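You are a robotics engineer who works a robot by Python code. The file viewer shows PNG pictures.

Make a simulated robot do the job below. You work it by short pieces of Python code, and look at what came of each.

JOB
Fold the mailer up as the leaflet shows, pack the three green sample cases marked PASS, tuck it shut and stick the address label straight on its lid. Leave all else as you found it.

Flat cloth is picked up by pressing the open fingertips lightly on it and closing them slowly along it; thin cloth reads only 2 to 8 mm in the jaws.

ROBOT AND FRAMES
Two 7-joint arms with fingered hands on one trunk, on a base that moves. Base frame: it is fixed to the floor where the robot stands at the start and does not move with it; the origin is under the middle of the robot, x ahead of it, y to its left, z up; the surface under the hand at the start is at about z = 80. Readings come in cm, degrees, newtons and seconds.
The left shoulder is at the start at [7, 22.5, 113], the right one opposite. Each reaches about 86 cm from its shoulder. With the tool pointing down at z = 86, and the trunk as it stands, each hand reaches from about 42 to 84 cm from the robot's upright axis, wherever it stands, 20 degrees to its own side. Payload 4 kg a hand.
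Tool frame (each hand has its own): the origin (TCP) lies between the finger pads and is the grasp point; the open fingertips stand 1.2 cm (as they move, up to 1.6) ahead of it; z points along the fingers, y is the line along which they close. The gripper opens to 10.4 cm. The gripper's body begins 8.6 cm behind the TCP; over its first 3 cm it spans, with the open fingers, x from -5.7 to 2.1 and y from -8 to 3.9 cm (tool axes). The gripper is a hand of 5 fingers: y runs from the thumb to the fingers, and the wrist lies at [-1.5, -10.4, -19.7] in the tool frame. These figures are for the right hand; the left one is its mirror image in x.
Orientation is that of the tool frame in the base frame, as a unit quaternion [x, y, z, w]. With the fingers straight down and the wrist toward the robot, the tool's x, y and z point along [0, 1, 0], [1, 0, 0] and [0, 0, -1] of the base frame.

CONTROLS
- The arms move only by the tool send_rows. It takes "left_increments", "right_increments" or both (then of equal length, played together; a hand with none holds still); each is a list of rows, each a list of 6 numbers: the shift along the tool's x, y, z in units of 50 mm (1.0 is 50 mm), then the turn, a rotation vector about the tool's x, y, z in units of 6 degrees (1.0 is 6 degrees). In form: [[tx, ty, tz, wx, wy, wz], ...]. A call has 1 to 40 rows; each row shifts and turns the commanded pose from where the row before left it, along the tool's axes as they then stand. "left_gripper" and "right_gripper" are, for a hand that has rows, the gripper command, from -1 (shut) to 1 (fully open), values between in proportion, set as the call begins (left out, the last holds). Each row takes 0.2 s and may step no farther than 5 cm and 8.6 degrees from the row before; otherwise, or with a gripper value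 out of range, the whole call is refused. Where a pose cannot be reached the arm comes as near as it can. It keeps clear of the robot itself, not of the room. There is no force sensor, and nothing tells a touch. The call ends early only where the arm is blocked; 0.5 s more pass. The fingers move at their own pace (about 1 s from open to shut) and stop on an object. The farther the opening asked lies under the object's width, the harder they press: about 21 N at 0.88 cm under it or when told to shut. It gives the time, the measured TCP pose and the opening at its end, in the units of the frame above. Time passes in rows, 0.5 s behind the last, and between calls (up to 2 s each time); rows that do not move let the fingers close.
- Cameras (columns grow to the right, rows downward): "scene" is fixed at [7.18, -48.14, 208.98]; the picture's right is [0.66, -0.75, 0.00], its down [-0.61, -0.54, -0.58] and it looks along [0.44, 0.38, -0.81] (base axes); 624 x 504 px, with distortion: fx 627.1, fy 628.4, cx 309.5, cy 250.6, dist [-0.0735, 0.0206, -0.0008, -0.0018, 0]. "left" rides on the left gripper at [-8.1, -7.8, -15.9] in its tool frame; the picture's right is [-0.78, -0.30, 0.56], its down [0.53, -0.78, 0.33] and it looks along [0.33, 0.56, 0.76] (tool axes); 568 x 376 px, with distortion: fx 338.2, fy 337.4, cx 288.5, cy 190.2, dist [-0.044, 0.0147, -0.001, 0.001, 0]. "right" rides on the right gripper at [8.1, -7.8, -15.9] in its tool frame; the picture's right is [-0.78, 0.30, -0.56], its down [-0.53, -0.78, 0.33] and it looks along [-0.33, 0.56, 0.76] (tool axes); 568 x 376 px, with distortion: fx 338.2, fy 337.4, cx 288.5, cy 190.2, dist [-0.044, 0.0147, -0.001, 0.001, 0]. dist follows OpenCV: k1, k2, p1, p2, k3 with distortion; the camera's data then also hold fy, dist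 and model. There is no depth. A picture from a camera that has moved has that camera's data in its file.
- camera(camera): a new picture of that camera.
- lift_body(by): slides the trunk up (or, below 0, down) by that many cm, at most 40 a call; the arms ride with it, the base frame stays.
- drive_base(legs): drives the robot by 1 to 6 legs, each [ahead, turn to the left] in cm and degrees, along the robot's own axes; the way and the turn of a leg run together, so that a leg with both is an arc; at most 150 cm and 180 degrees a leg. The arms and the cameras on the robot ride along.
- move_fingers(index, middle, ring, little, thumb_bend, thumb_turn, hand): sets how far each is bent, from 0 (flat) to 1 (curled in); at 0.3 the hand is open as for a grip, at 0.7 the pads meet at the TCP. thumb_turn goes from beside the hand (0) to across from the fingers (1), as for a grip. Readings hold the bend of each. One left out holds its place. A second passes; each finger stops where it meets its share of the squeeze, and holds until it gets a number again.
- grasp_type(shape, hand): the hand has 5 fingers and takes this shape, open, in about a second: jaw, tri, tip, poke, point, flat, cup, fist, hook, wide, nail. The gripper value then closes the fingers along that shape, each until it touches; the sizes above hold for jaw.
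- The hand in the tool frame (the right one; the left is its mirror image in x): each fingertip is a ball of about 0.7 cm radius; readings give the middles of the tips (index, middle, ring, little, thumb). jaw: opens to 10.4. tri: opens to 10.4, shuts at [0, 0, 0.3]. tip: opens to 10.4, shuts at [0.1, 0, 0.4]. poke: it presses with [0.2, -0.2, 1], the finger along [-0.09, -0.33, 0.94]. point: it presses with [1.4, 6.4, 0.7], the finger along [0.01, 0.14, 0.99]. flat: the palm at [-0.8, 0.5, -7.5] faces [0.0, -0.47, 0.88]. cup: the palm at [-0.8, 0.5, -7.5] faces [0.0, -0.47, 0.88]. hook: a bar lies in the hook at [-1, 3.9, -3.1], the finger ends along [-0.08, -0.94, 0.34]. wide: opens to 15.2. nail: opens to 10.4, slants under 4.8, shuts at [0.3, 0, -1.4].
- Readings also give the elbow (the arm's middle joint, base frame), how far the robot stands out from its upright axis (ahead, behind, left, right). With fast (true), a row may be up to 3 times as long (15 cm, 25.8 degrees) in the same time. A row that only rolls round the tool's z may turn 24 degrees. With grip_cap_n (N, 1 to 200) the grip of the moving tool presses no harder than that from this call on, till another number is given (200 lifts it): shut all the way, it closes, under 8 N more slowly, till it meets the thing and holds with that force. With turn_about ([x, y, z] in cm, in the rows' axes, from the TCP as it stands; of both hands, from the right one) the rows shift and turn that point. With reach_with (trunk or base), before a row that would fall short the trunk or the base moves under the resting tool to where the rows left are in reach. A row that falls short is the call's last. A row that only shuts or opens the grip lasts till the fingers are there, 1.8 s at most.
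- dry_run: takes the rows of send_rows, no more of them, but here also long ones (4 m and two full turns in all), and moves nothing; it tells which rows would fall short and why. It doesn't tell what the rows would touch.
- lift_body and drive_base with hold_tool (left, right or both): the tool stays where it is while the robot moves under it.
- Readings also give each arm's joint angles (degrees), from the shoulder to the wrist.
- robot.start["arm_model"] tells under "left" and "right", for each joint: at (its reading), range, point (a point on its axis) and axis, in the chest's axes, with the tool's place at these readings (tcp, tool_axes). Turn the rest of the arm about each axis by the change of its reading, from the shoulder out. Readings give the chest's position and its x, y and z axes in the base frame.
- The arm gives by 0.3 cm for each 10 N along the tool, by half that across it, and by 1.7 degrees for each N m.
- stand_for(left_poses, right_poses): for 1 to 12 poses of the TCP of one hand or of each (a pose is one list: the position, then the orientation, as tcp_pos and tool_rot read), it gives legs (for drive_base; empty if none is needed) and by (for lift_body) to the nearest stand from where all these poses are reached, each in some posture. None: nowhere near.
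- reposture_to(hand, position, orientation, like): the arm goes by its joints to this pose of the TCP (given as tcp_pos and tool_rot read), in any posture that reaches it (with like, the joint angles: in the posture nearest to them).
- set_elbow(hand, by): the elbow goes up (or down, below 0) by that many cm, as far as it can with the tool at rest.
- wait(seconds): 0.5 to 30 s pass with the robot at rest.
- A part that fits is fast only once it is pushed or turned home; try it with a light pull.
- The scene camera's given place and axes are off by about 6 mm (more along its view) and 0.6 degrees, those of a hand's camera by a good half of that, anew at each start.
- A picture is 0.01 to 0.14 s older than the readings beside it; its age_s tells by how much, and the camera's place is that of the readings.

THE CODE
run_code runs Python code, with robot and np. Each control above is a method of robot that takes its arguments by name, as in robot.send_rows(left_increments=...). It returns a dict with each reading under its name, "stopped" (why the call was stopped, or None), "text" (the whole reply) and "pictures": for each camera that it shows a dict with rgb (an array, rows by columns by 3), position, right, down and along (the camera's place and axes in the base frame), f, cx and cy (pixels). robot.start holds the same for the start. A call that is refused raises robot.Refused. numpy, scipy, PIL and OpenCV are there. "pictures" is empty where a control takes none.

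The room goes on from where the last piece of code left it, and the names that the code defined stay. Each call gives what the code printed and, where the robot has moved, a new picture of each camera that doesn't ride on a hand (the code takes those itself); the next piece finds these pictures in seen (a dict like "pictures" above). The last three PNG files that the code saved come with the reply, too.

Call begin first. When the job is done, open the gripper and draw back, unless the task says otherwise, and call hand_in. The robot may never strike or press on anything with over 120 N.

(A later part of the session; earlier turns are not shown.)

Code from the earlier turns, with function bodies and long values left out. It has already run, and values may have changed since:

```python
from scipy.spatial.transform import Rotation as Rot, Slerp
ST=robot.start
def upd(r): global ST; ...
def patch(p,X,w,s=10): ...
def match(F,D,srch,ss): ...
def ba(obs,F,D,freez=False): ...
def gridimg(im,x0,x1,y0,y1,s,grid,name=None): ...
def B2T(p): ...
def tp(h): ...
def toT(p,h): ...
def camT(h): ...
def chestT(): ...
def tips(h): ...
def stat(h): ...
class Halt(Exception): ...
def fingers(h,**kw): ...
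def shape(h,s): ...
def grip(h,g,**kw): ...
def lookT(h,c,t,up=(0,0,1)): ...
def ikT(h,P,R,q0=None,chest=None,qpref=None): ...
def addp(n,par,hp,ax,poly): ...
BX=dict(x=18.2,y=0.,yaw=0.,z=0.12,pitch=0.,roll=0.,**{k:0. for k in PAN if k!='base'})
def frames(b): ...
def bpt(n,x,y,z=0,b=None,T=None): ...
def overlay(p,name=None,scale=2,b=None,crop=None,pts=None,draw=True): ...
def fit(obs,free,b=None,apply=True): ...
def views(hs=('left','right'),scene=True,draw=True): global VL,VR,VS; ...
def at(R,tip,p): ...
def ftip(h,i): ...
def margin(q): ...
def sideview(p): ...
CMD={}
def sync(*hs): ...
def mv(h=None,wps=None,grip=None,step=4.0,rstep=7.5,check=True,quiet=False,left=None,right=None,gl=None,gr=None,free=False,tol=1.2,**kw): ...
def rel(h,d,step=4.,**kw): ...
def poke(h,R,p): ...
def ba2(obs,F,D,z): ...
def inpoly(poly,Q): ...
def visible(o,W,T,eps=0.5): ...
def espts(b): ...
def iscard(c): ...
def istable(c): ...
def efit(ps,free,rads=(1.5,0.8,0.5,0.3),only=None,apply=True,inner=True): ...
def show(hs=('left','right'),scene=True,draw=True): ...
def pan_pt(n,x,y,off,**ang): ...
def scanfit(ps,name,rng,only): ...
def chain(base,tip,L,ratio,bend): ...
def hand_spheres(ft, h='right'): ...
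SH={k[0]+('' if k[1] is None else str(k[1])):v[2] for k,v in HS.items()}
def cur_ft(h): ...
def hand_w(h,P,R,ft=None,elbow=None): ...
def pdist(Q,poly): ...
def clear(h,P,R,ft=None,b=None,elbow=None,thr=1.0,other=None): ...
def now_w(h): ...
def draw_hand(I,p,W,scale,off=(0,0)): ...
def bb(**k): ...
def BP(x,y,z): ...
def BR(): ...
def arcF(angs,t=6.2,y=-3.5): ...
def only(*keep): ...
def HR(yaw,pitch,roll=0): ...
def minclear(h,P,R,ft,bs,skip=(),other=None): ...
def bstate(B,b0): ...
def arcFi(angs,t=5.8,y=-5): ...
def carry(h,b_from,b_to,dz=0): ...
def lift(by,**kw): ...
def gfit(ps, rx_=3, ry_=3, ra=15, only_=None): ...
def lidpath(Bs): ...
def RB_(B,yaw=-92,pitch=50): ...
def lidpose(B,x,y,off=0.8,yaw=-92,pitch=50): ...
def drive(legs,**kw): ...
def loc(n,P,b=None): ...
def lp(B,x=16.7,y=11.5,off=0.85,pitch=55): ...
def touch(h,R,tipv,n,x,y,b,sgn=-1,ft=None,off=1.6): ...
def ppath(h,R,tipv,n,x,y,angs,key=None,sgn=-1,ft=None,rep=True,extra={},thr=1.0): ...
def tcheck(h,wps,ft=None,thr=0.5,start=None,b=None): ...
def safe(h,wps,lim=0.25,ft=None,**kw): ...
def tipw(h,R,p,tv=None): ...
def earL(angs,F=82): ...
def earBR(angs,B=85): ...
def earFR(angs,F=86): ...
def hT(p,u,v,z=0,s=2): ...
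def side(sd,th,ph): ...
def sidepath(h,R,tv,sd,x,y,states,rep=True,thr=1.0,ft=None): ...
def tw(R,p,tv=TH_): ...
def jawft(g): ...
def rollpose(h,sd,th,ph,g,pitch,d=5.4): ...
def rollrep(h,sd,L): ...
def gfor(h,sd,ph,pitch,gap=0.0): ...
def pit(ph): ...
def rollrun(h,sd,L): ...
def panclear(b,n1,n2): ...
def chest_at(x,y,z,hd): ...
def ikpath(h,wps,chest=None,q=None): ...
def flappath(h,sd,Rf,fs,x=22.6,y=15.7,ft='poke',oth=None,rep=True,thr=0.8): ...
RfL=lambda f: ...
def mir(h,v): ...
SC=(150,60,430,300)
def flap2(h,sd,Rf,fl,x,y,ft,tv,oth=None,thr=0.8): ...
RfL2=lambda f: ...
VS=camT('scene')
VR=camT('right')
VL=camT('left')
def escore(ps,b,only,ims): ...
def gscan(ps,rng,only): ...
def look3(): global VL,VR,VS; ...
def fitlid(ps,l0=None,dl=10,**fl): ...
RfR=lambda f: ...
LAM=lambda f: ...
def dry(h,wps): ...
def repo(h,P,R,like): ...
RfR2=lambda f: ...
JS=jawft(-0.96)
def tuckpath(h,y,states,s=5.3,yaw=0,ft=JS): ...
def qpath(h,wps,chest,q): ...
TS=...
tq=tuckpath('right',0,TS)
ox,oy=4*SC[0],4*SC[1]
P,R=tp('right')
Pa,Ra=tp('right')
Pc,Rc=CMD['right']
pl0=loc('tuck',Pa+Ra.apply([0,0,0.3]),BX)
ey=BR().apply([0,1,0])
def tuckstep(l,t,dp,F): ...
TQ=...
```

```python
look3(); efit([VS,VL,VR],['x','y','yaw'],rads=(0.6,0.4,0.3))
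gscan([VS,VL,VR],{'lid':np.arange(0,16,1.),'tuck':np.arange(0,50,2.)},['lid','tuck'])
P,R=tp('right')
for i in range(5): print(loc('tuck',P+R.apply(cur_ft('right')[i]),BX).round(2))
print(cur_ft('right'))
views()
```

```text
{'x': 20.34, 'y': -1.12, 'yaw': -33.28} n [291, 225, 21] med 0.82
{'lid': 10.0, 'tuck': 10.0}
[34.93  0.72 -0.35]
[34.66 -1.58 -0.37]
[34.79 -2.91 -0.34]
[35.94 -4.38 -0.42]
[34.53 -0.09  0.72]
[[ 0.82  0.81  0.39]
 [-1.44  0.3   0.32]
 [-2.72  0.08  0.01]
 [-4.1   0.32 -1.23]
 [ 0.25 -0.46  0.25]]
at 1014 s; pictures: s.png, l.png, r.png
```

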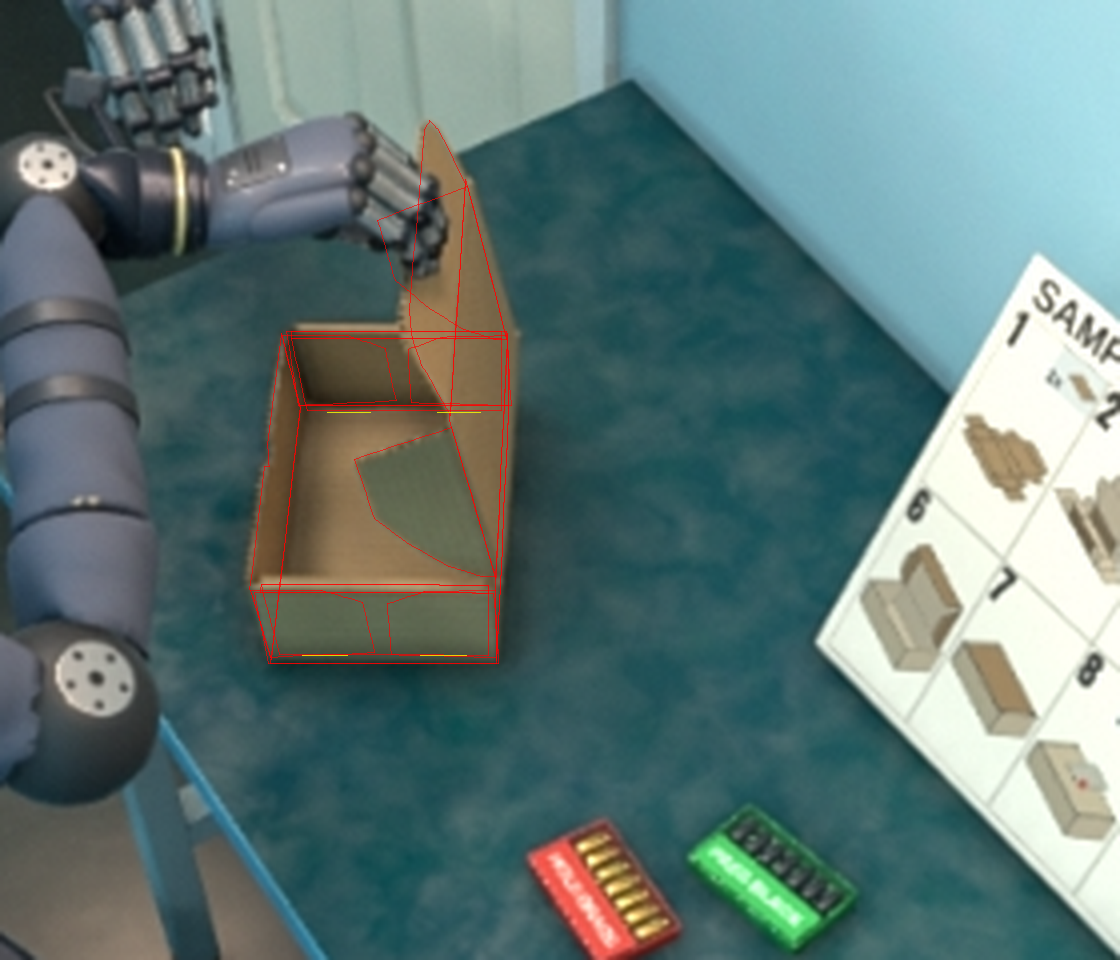

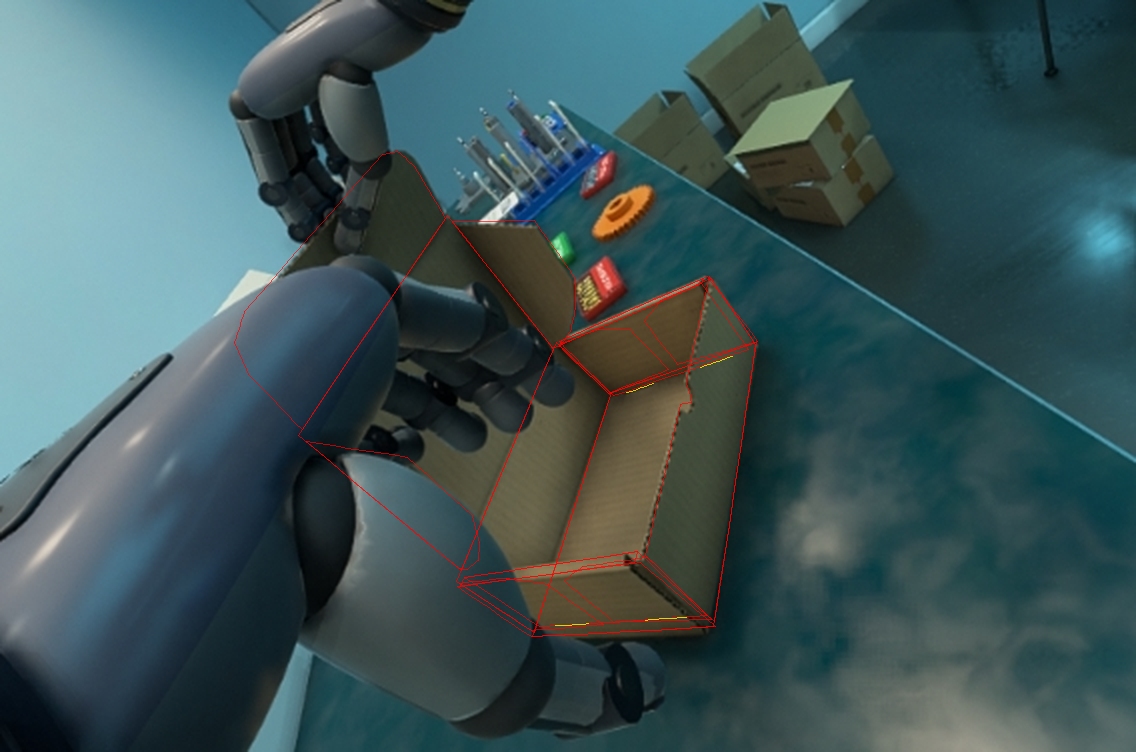

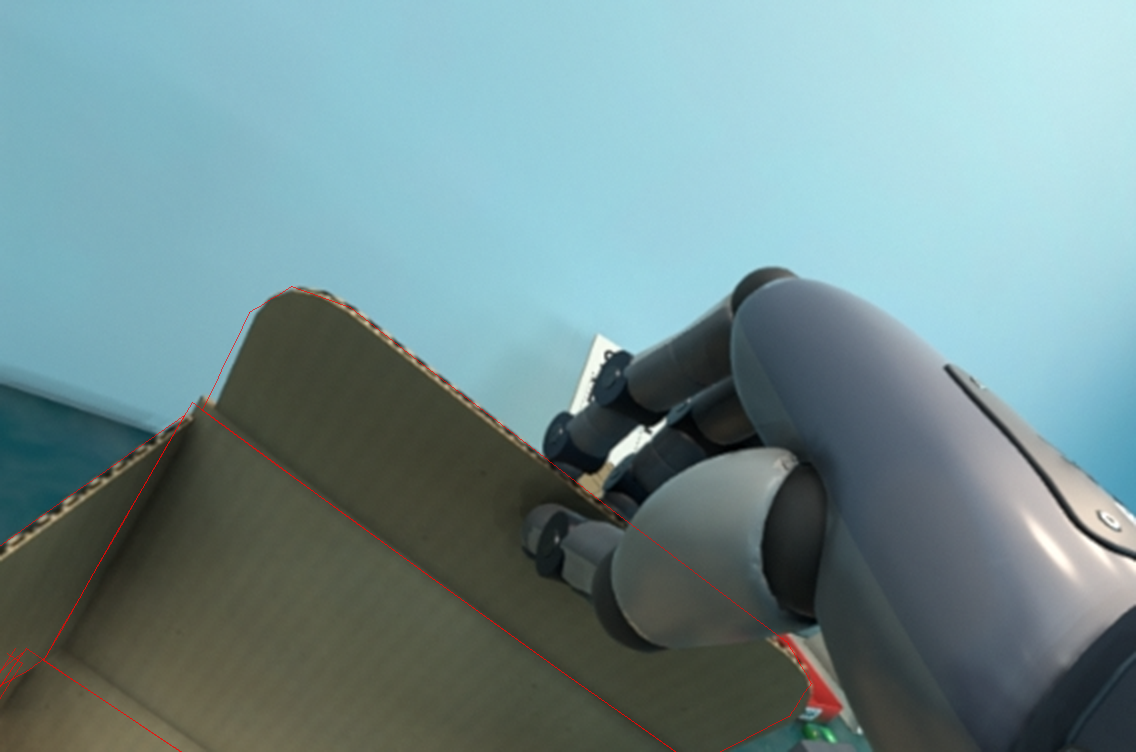

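```python
Pc,Rc=CMD['right']; ey=BR().apply([0,1,0]); ex=BR().apply([1,0,0])
R1=Rot.from_rotvec(ey*np.radians(25))*Rc
p1=at(R1,[0,0,0.3],bpt('tuck',34.5,-0.6,0,b=bb(B=86,lid=0,tuck=4)))
print(BR().inv().apply(p1-Pc))
mv('right',[(Pc+[0,0,1.0]+0.7*ex,Rot.from_rotvec(ey*np.radians(8))*Rc,0.5),(p1,R1,0.7)])
grip('right',-0.3); upd(robot.wait(seconds=1))
mv('right',[(p1+[0,0,6]-0.5*ex,R1)],free=True)
BX.update(B=85,lid=0,tuck=3)
look3(); efit([VS,VL,VR],['x','y','yaw'],rads=(1.2,0.8,0.4,0.3))
gscan([VS,VL,VR],{'lid':np.arange(-6,10,.5),'tuck':np.arange(-4,16,1.)},['lid','tuck'])
views()
```

```text
[ 4.79246241 -0.08006322  1.39868727]
right P [27.31 -6.45 27.73] err [-0.08  0.06  0.3 ] 0.26 open 0.0 J [64, 7, -57, 90, 14, -90, 62]
right P [26.87 -6.15 33.6 ] err [-0.1   0.09  0.17] 0.11 open 3.64 J [70, 6, -54, 90, 18, -95, 60]
{'x': 20.77, 'y': -1.27, 'yaw': -35.22} n [394, 236, 55] med 0.78
{'lid': 2.5, 'tuck': 0.0}
at 1019 s; pictures: scene, s.png, l.png, r.png
```

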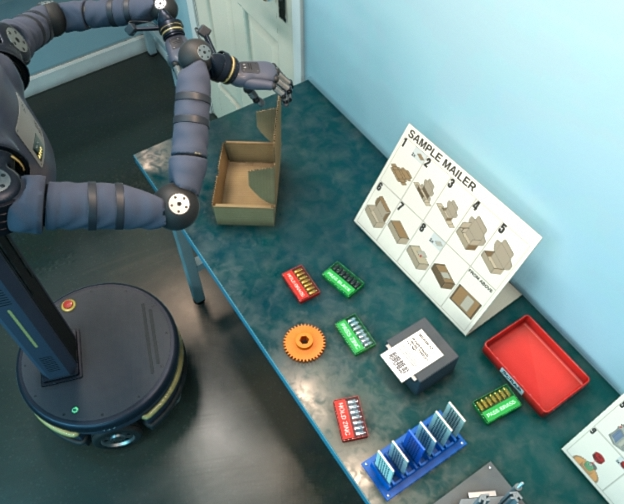

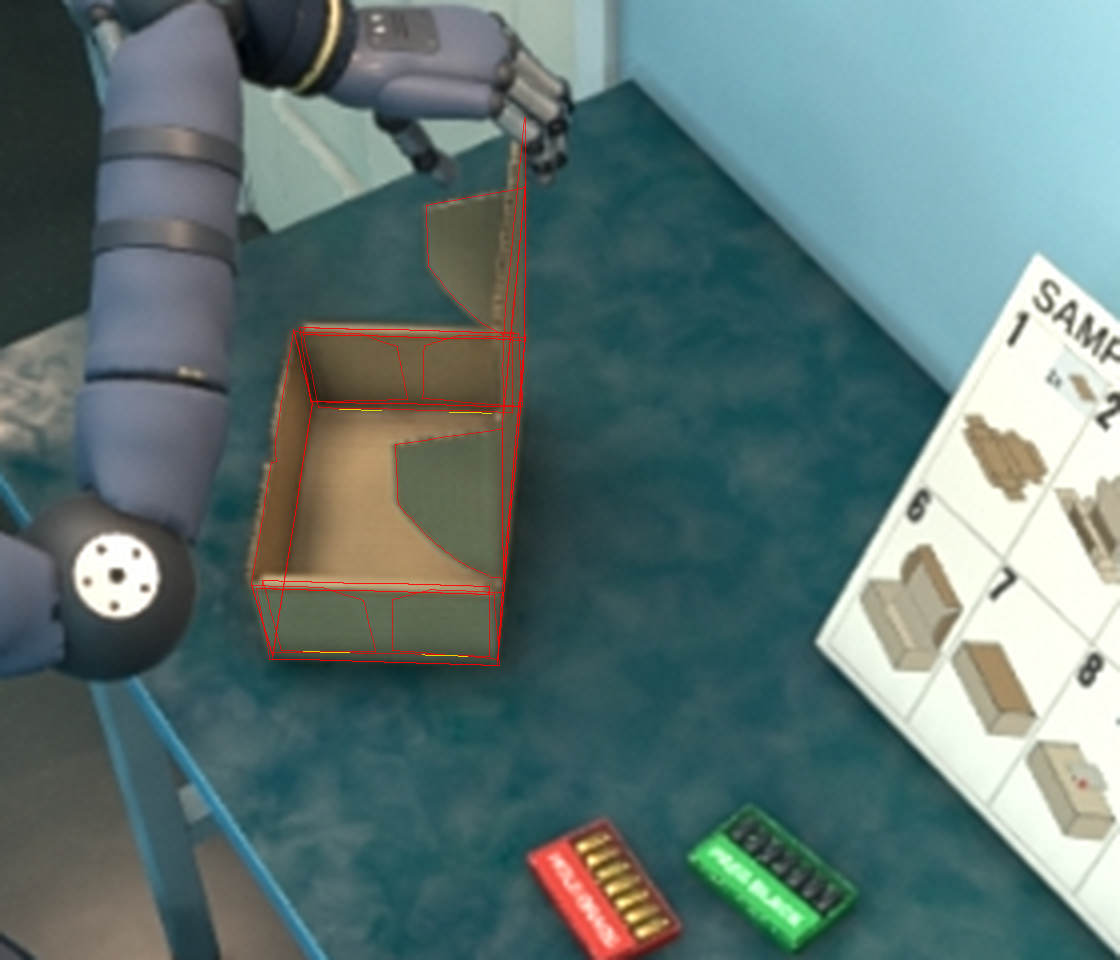

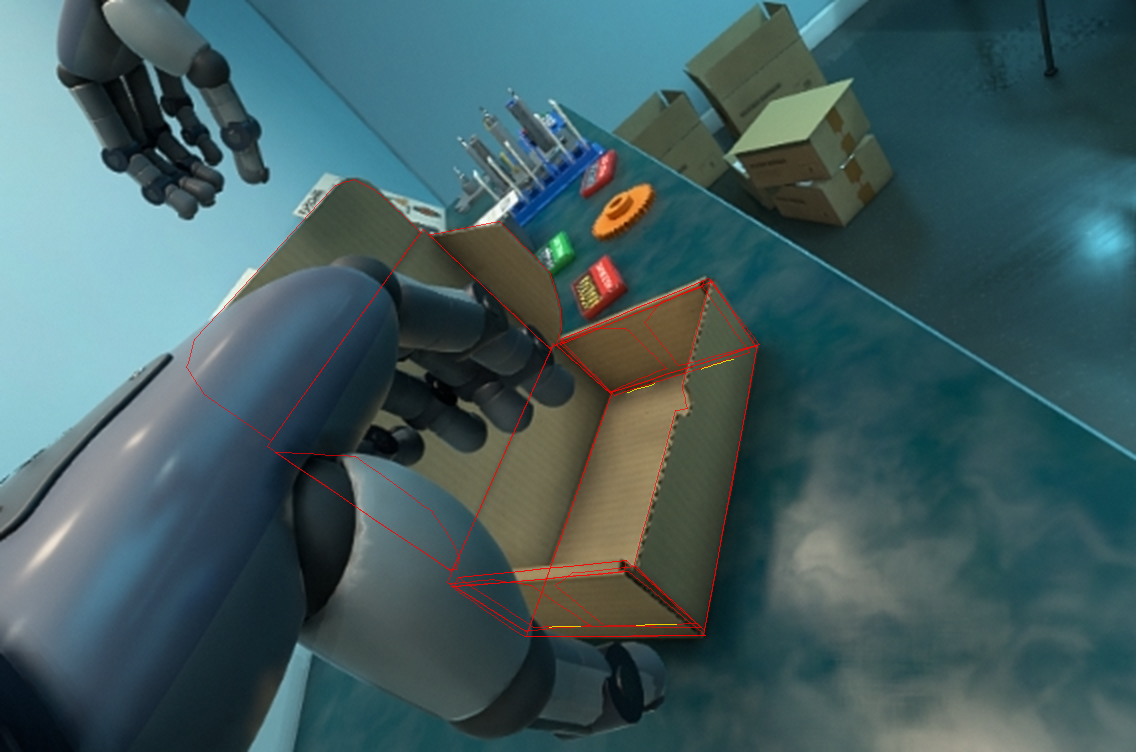

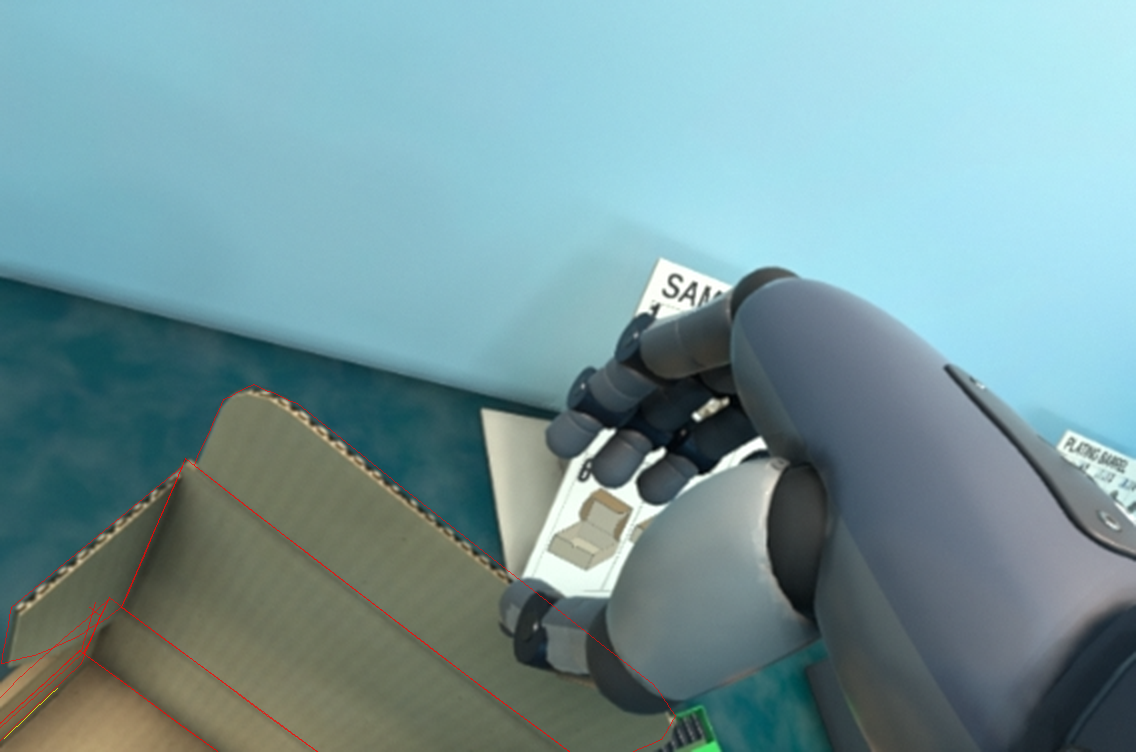

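```python
def RT_(pt,ro): return BR()*HR(0,pt)*Rot.from_rotvec([0,np.radians(ro),0])
print((RT_(0,20).apply([-1.5,-10.4,-19.7])@BR().as_matrix()).round(1),(RT_(0,-20).apply([-1.5,-10.4,-19.7])@BR().as_matrix()).round(1))
TRI=np.array(JS); TRI[2]=SH['poke'][2]; TRI[3]=SH['poke'][3]
TS2=[(-2.5,0,12,0),(4,1,22,0),(5,10,32,1.0),(2,25,40,1.3),(0,40,48,0.95),(0,55,56,0.7),(0,70,62,0.55),(0,85,68,0.45),(0,97,72,0.45)]
def tuck2(y,ro,s=5.2):
    out=[]
    for ln,t,pt,c in TS2:
        b=bb(lid=90+ln-BX['B'],tuck=t); R=RT_(pt,ro); p=bpt('tuck',29.3+s,y,0,b=b); ch=p-bpt('lid',14.8,y,b=b); ch/=np.linalg.norm(ch)
        out.append((at(R,[0,0,0.3],p-c*ch),R,b,at(R,[0,0,0.3],p)))
    return out
for hy,hx,hyy in [(-70,-2,3),(-80,-2.5,3.5),(-60,-1.5,4)]:
    Rhl=BR()*HR(hy,0); Phl=BP(hx,hyy,1.5); othl=hand_w('left',Phl,Rhl,jawft(0.2))[0]
    print(hy,ikpath('left',[(Phl,Rhl)])[:2],{k:v for k,v in clear('left',Phl,Rhl,jawft(0.2),bb(lid=12,tuck=0),thr=1.5).items() if 'base' not in k and 'table' not in k},{k:v for k,v in clear('left',Phl,Rhl,jawft(0.2),bb(lid=8,tuck=95),thr=1.5).items() if 'tuck' in k})
    for y,ro in [(-2,0),(-2,20),(-2,-20)]:
        tq=tuck2(y,ro); print('   ',y,ro,[{k:v for k,v in clear('right',x[3],x[1],TRI,x[2],thr=2.5,other=othl).items() if 'tuck' not in k} for x in tq[-3:]],ikpath('right',tq)[0])
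```

```text
[-10.4  -8.1  18. ] [-10.4   5.3  19. ]
-70 (48.3, [49, 25, -58, 68, 84, -66, -62]) {'flange/fL': -0.21, 'wrist/fL': 1.02, 'palm/fL': 1.27} {}
    -2 0 [{'cam/OTHER': 0.75}, {'cam/OTHER': -1.56}, {'cam/OTHER': -2.44}] 11.5
    -2 20 [{}, {}, {}] 27.7
    -2 -20 [{'cam/OTHER': -0.49, 'wrist/OTHER': 0.83, 'flange/OTHER': 1.88}, {'cam/OTHER': -2.65, 'wrist/OTHER': -0.49, 'flange/OTHER': 0.11}, {'cam/OTHER': -3.91, 'wrist/OTHER': -0.75, 'flange/OTHER': -0.59, 'palm/OTHER': 2.38}] -0.7
-80 (44.1, [51, 24, -60, 63, 89, -71, -74]) {'flange/fL': -1.0, 'wrist/fL': 0.5, 'palm/fL': 0.78} {'wrist/tuck': 1.41}
    -2 0 [{'cam/OTHER': 1.88}, {'cam/OTHER': 0.03}, {'cam/OTHER': -0.6}] 11.5
    -2 20 [{}, {}, {}] 27.7
    -2 -20 [{'cam/OTHER': -1.8}, {'cam/OTHER': -4.2, 'wrist/OTHER': 1.48, 'flange/OTHER': 2.27}, {'cam/OTHER': -4.05, 'wrist/OTHER': 1.27, 'flange/OTHER': 1.74}] -0.7
-60 (50.2, [47, 27, -56, 72, 79, -61, -52]) {'flange/fL': 0.27, 'palm/fL': 0.92} {}
    -2 0 [{'cam/OTHER': 0.49}, {'cam/OTHER': -1.98}, {'cam/OTHER': -2.97}] 11.5
    -2 20 [{}, {}, {'cam/OTHER': 2.49}] 27.7
    -2 -20 [{'cam/OTHER': -0.66, 'wrist/OTHER': 0.21, 'flange/OTHER': 1.21}, {'cam/OTHER': -2.43, 'wrist/OTHER': -1.24, 'flange/OTHER': -0.76, 'palm/OTHER': 2.35}, {'cam/OTHER': -4.17, 'flange/OTHER': -1.56, 'wrist/OTHER': -1.52, 'palm/OTHER': 1.7}] -0.7
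at 1019 s; pictures: none, as the robot has not moved
```

```python
Rhl=BR()*HR(-60,0); hp=(-1.8,1.8)
print({k:v for k,v in clear('left',BP(*hp,1.5),Rhl,jawft(0.2),bb(lid=12,tuck=0),thr=1.5).items() if 'base' not in k and 'table' not in k})
tq=tuck2(-1.5,20)
safe('right',[(tq[0][0]+[0,0,6],tq[0][1])]); shape('right','tri'); grip('right',-0.3)
W=[(BP(-7,14,14),BR()*HR(-70,5)),(BP(-4,4,12),Rhl),(BP(*hp,10),Rhl),(BP(*hp,2.3),Rhl)]
grip('left',0.2); upd(robot.wait(seconds=1))
print(dry('left',W),tcheck('left',W)); safe('left',W)
mv('left',[(BP(*hp,0.6),Rhl,0.5)])
print(cur_ft('right'))
look3(); efit([VS,VL,VR],['x','y','yaw'],rads=(0.5,0.3)); fitlid([VS,VL,VR],dl=4)
views()
```

```text
{'flange/fL': 1.27}
right P [27.13 -7.79 33.65] err [ 0.06 -0.11  0.22] 0.12 open 3.64 J [65, 7, -48, 93, 16, -94, 71]
every row is in reach {}
left P [20.2   1.04  2.44] err [-0.14 -0.2   0.14] 0.26 open 6.31 J [46, 26, -56, 76, 76, -62, -47]
left P [20.34  1.17  1.42] err [ 0.   -0.07  0.82] 0.49 open 6.25 J [45, 26, -56, 74, 76, -60, -48]
[[ 0.86  2.42  0.43]
 [-0.9   2.56  0.42]
 [-2.46 -0.78 -5.52]
 [-3.58 -0.72 -6.17]
 [ 0.04 -2.61  0.25]]
{'x': 20.68, 'y': -1.18, 'yaw': -36.06} n [330, 89, 20] med 0.75
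{'lid': 2.0}
at 1030 s; pictures: scene, s.png, l.png, r.png
```

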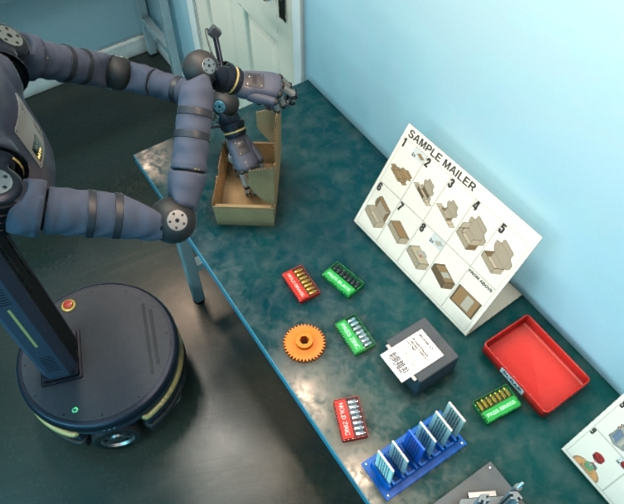

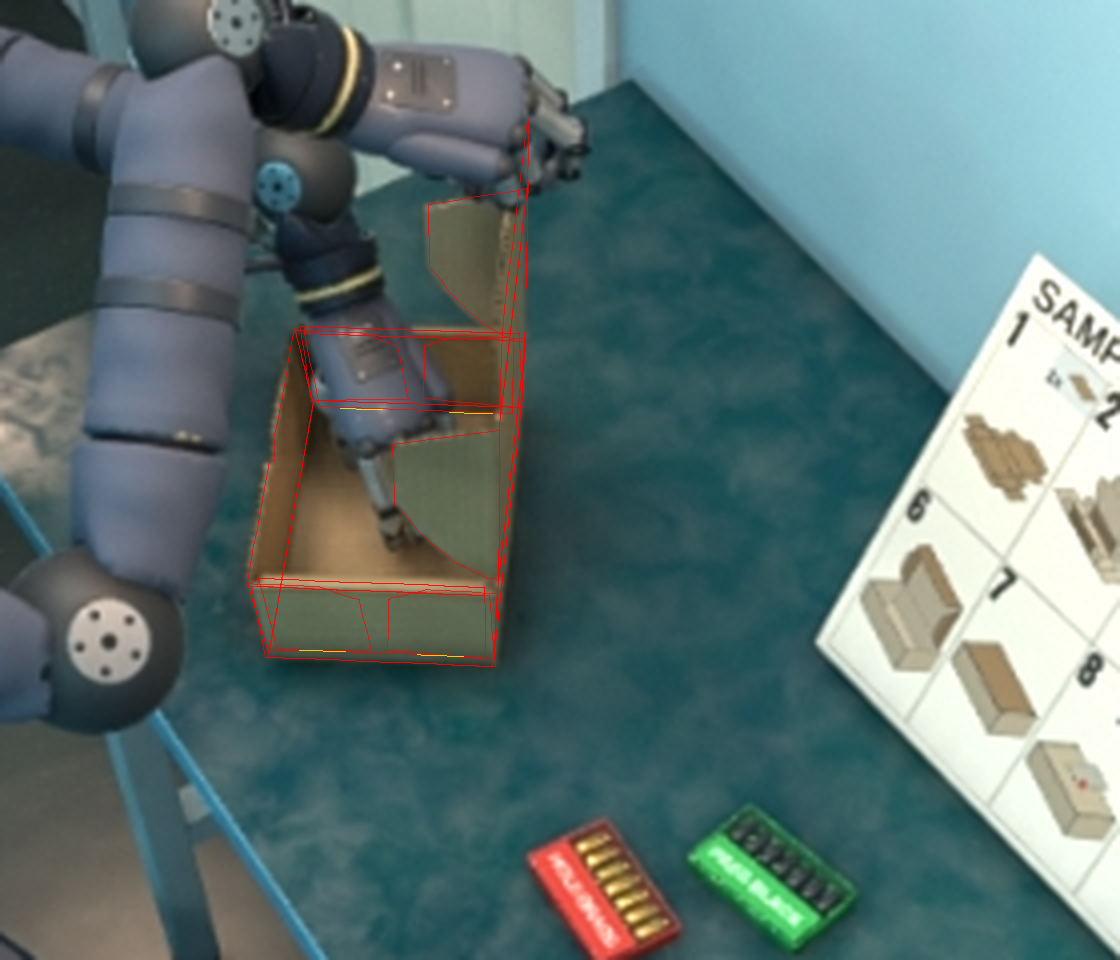

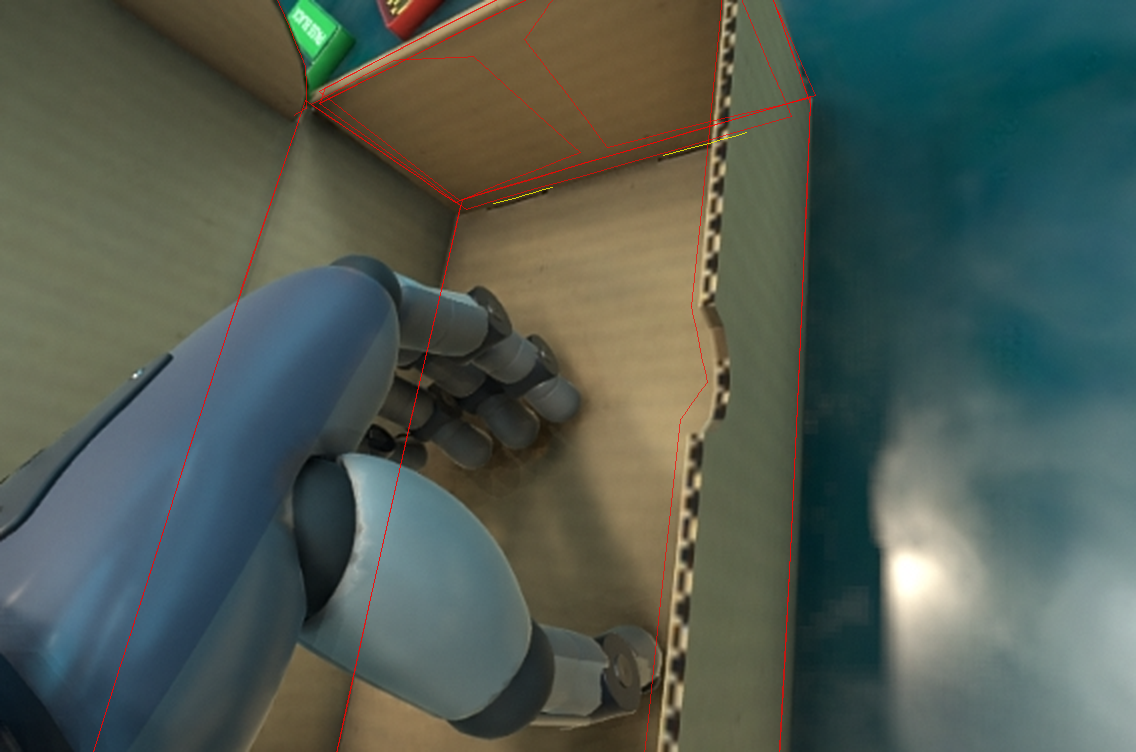

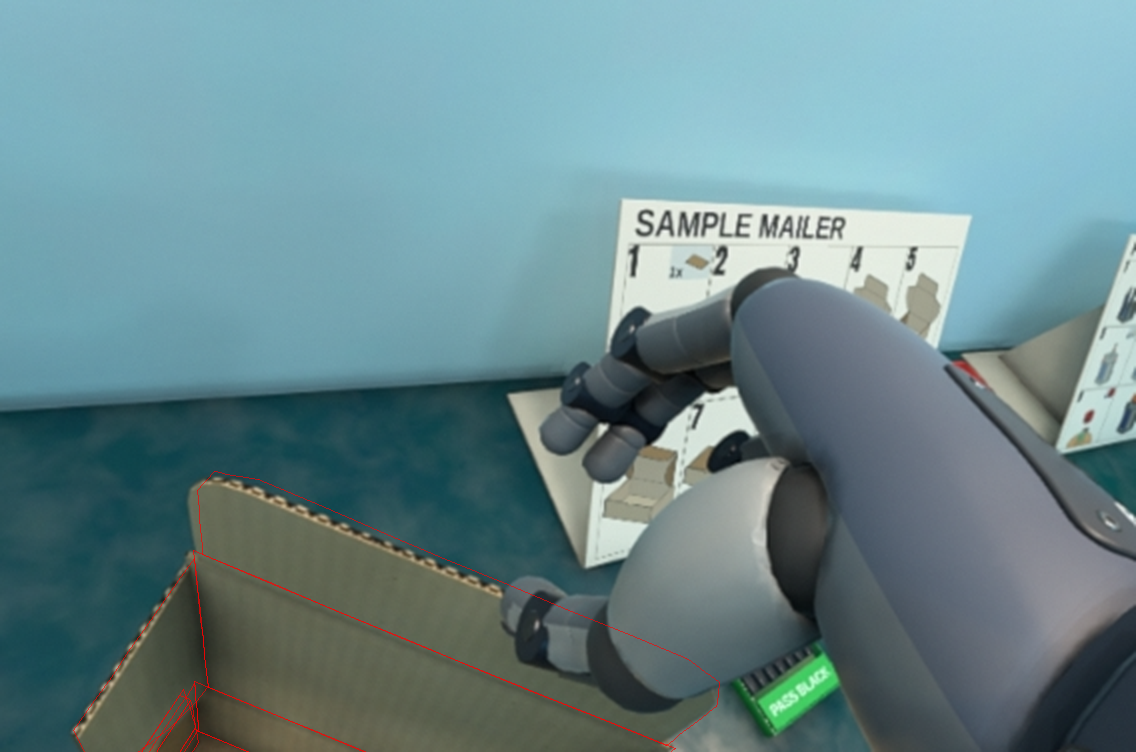

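```python
BX.update(x=20.7,y=-1.2,yaw=-35.2,lid=2.5)
tq=tuck2(-1.5,20)
safe('right',[(tq[0][0]+[0,0,4],tq[0][1]),tq[0][:2]+(2,)])
grip('right',-1); upd(robot.wait(seconds=1))
def stepchk(h,P,R,lim=1.55,st=0.7):
    mv(h,[(P,R,st)],quiet=True,tol=2.2); e=BR().inv().apply(tp(h)[0]-P); o='left' if h=='right' else 'right'
    print('err',e.round(2),'hold',(tp(o)[0]-CMD[o][0]).round(2))
    if np.linalg.norm(e)>lim: raise Halt('load')
try:
    for x in tq[1:5]: stepchk('right',x[0],x[1])
finally:
    look3(); gscan([VS,VL,VR],{'lid':np.arange(-2,22,1.),'tuck':np.arange(0,62,2.)},['lid','tuck']); views()
```

```text
right P [27.01 -7.52 27.39] err [ 0.01  0.09 -0.04] 0.04 open 3.73 J [59, 9, -51, 93, 12, -88, 74]
err [-0.07  0.12  0.02] hold [ 0.04 -0.05  0.83]
err [-0.06  0.07  0.94] hold [-0.   -0.02  0.83]
err [-0.3  -0.04  1.22] hold [-0.01 -0.05  0.88]
err [-0.24 -0.    1.04] hold [-0.02 -0.07  0.88]
{'lid': 11.0, 'tuck': 14.0}
at 1039 s; pictures: scene, s.png, l.png, r.png
```

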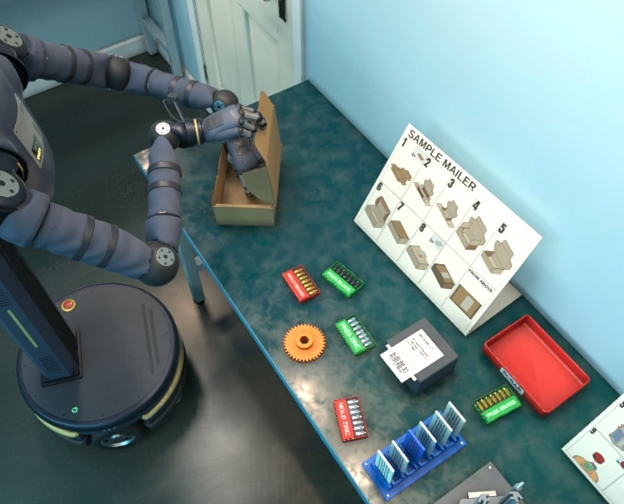

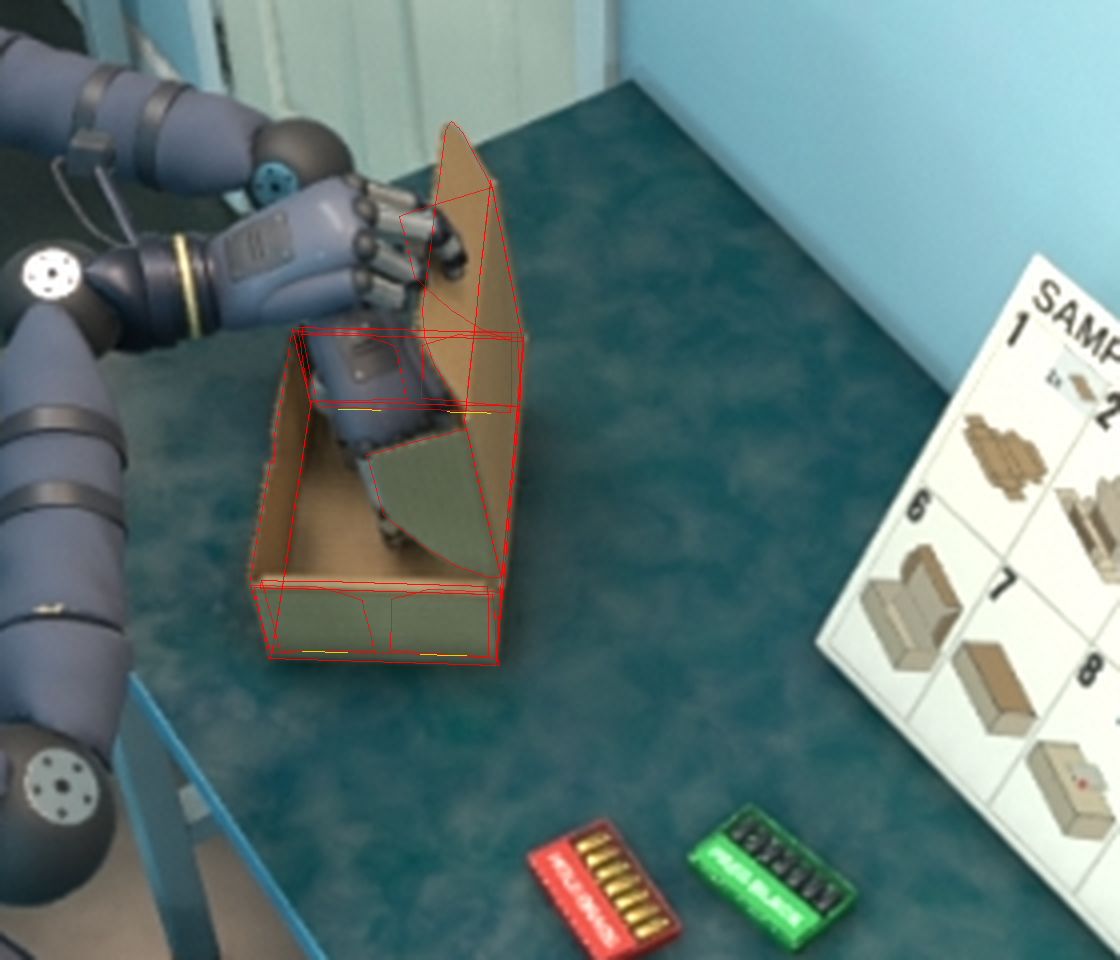

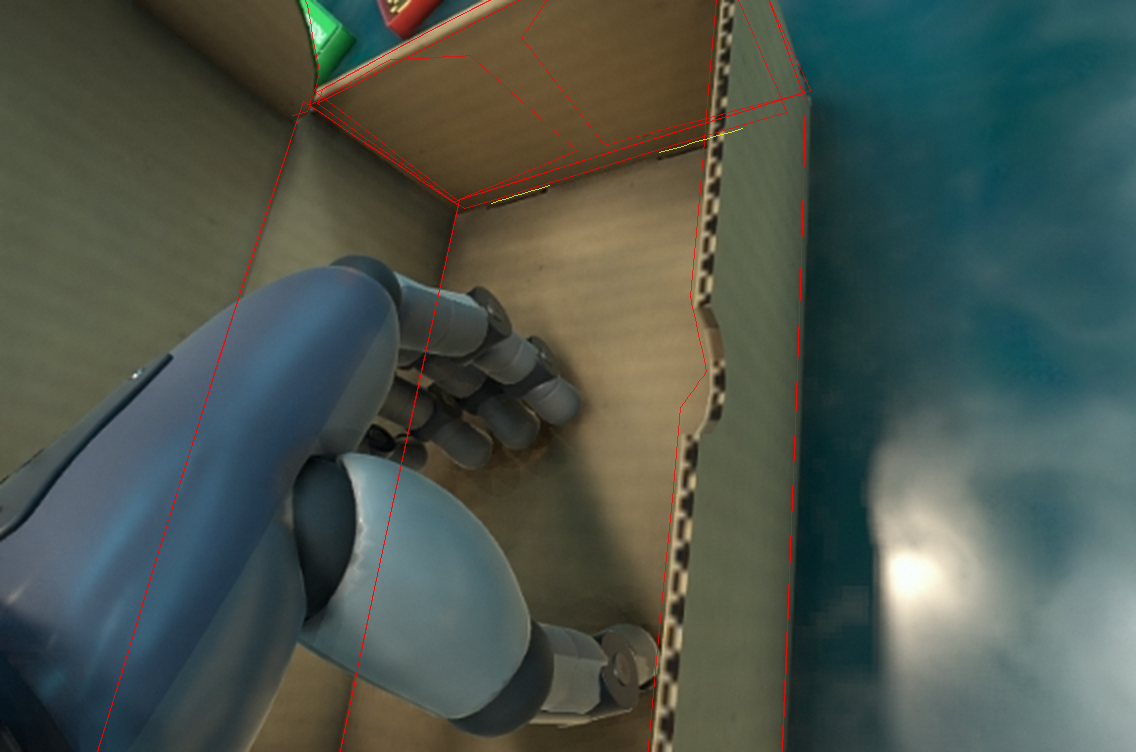

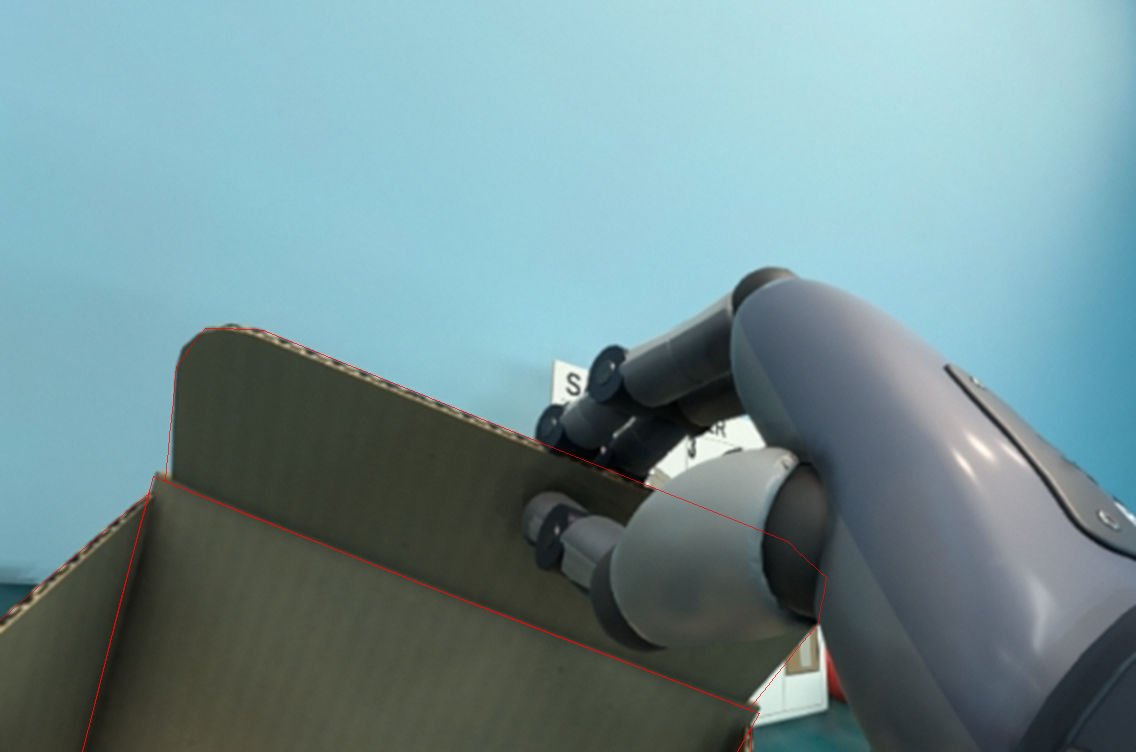

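```python
def fingers_on(n,h='right'):
    P,R=tp(h); f=cur_ft(h)
    print([loc(n,P+R.apply(mir(h,f[i])),BX).round(2).tolist() for i in (0,1,4)],f[[0,1,4]].round(2).tolist(),clear(h,P,R,f,thr=0.6))
fingers_on('tuck')
oth=now_w('left')
for ln,t,pt,ro in [(3,25,62,20),(1,35,72,22),(0,45,80,25),(0,70,80,25),(0,97,80,25),(0,97,72,25)]:
    b=bb(lid=90+ln-BX['B'],tuck=t); R=RT_(pt,ro); P=at(R,[0,0,0.3],bpt('tuck',34.0,-1.5,0,b=b))
    print(t,pt,clear('right',P,R,cur_ft('right'),b,thr=2.5,other=oth).get('cam/OTHER'),{k:v for k,v in clear('right',P,R,cur_ft('right'),b,thr=0.8,other=oth).items()},ikpath('right',[(P,R)])[:2])
```

```text
[[34.45, -0.39, -0.45], [33.81, -2.18, -0.44], [34.14, -1.3, 0.73]] [[1.09, 0.98, 0.58], [-0.79, 0.67, 0.47], [0.33, -0.2, -0.02]] {'midT/tuck': -0.36, 'idxT/tuck': -0.35, 'thbT/tuck': -0.09, 'idx/tuck': -0.09, 'rng/tuck': 0.19, 'mid/tuck': 0.54}
25 62 None {'thbT/tuck': -0.42, 'idxT/tuck': -0.05, 'midT/tuck': -0.0, 'idx/tuck': 0.1, 'rng/tuck': 0.28, 'mid/tuck': 0.74} (30.8, [31, 8, -57, 101, -59, -63, 82])
35 72 1.43 {'thbT/tuck': -0.41, 'idxT/tuck': -0.09, 'midT/tuck': 0.01, 'idx/tuck': 0.03, 'rng/tuck': 0.19, 'mid/tuck': 0.69} (33.2, [31, 10, -60, 96, -74, -59, 94])
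45 80 0.45 {'thbT/tuck': -0.41, 'idxT/tuck': -0.12, 'rng/tuck': -0.02, 'midT/tuck': 0.03, 'idx/tuck': 0.05, 'cam/OTHER': 0.45, 'lit/tuck': 0.56, 'mid/tuck': 0.76} (36.1, [32, 13, -65, 92, -85, -60, 106])
70 80 0.64 {'thbT/tuck': -0.55, 'midT/tuck': -0.06, 'rng/tuck': 0.1, 'idxT/tuck': 0.13, 'lit/tuck': 0.53, 'cam/OTHER': 0.64} (35.9, [31, 13, -66, 91, -87, -61, 108])
97 80 1.08 {'thbT/tuck': -0.75, 'midT/tuck': -0.3, 'thb/tuck': 0.01, 'idxT/tuck': 0.2, 'rng/tuck': 0.62} (35.6, [30, 13, -68, 88, -89, -63, 112])
97 72 1.1 {'thbT/tuck': -0.82, 'midT/tuck': -0.4, 'thb/tuck': -0.18, 'idxT/tuck': 0.18} (34.7, [27, 12, -63, 93, -81, -59, 104])
at 1039 s; pictures: none, as the robot has not moved
```

```python
def tk(ln,t,pt,ro,c,s=4.85,y=-1.4):
    b=bb(lid=90+ln-BX['B'],tuck=t); R=RT_(pt,ro); p=bpt('tuck',29.3+s,y,0,b=b); ch=p-bpt('lid',14.8,y,b=b); ch/=np.linalg.norm(ch)
    return at(R,[0,0,0.3],p-c*ch),R
print(BR().inv().apply(tk(6,14,48,20,1.05)[0]-CMD['right'][0]))
try:
    for x in [(4.5,20,57,21,1.15),(3,28,65,24,1.15),(1.5,38,72,27,1.05)]: stepchk('right',*tk(*x),st=0.5)
finally:
    look3(); gscan([VS,VL,VR],{'lid':np.arange(-2,22,1.),'tuck':np.arange(0,70,2.)},['lid','tuck']); views(); fingers_on('tuck')
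```

```text
[0.17220831 0.1        0.39387081]
err [-0.01 -0.12  0.66] hold [ 0.01 -0.1   0.88]
err [-0.18 -0.33  0.38] hold [ 0.01 -0.1   0.88]
err [-0.17 -0.14  0.37] hold [ 0.02 -0.09  0.88]
{'lid': 5.0, 'tuck': 44.0}
[[34.77, -0.53, -0.39], [33.78, -2.33, -0.42], [34.05, -1.33, 0.77]] [[1.1, 1.05, 0.38], [-0.91, 0.61, 0.37], [0.34, -0.31, 0.09]] {'idxT/tuck': -0.41, 'midT/tuck': -0.38, 'rng/tuck': -0.2, 'thbT/tuck': -0.05, 'idx/tuck': 0.14, 'lit/tuck': 0.37, 'mid/tuck': 0.6}
at 1041 s; pictures: scene, s.png, l.png, r.png
```

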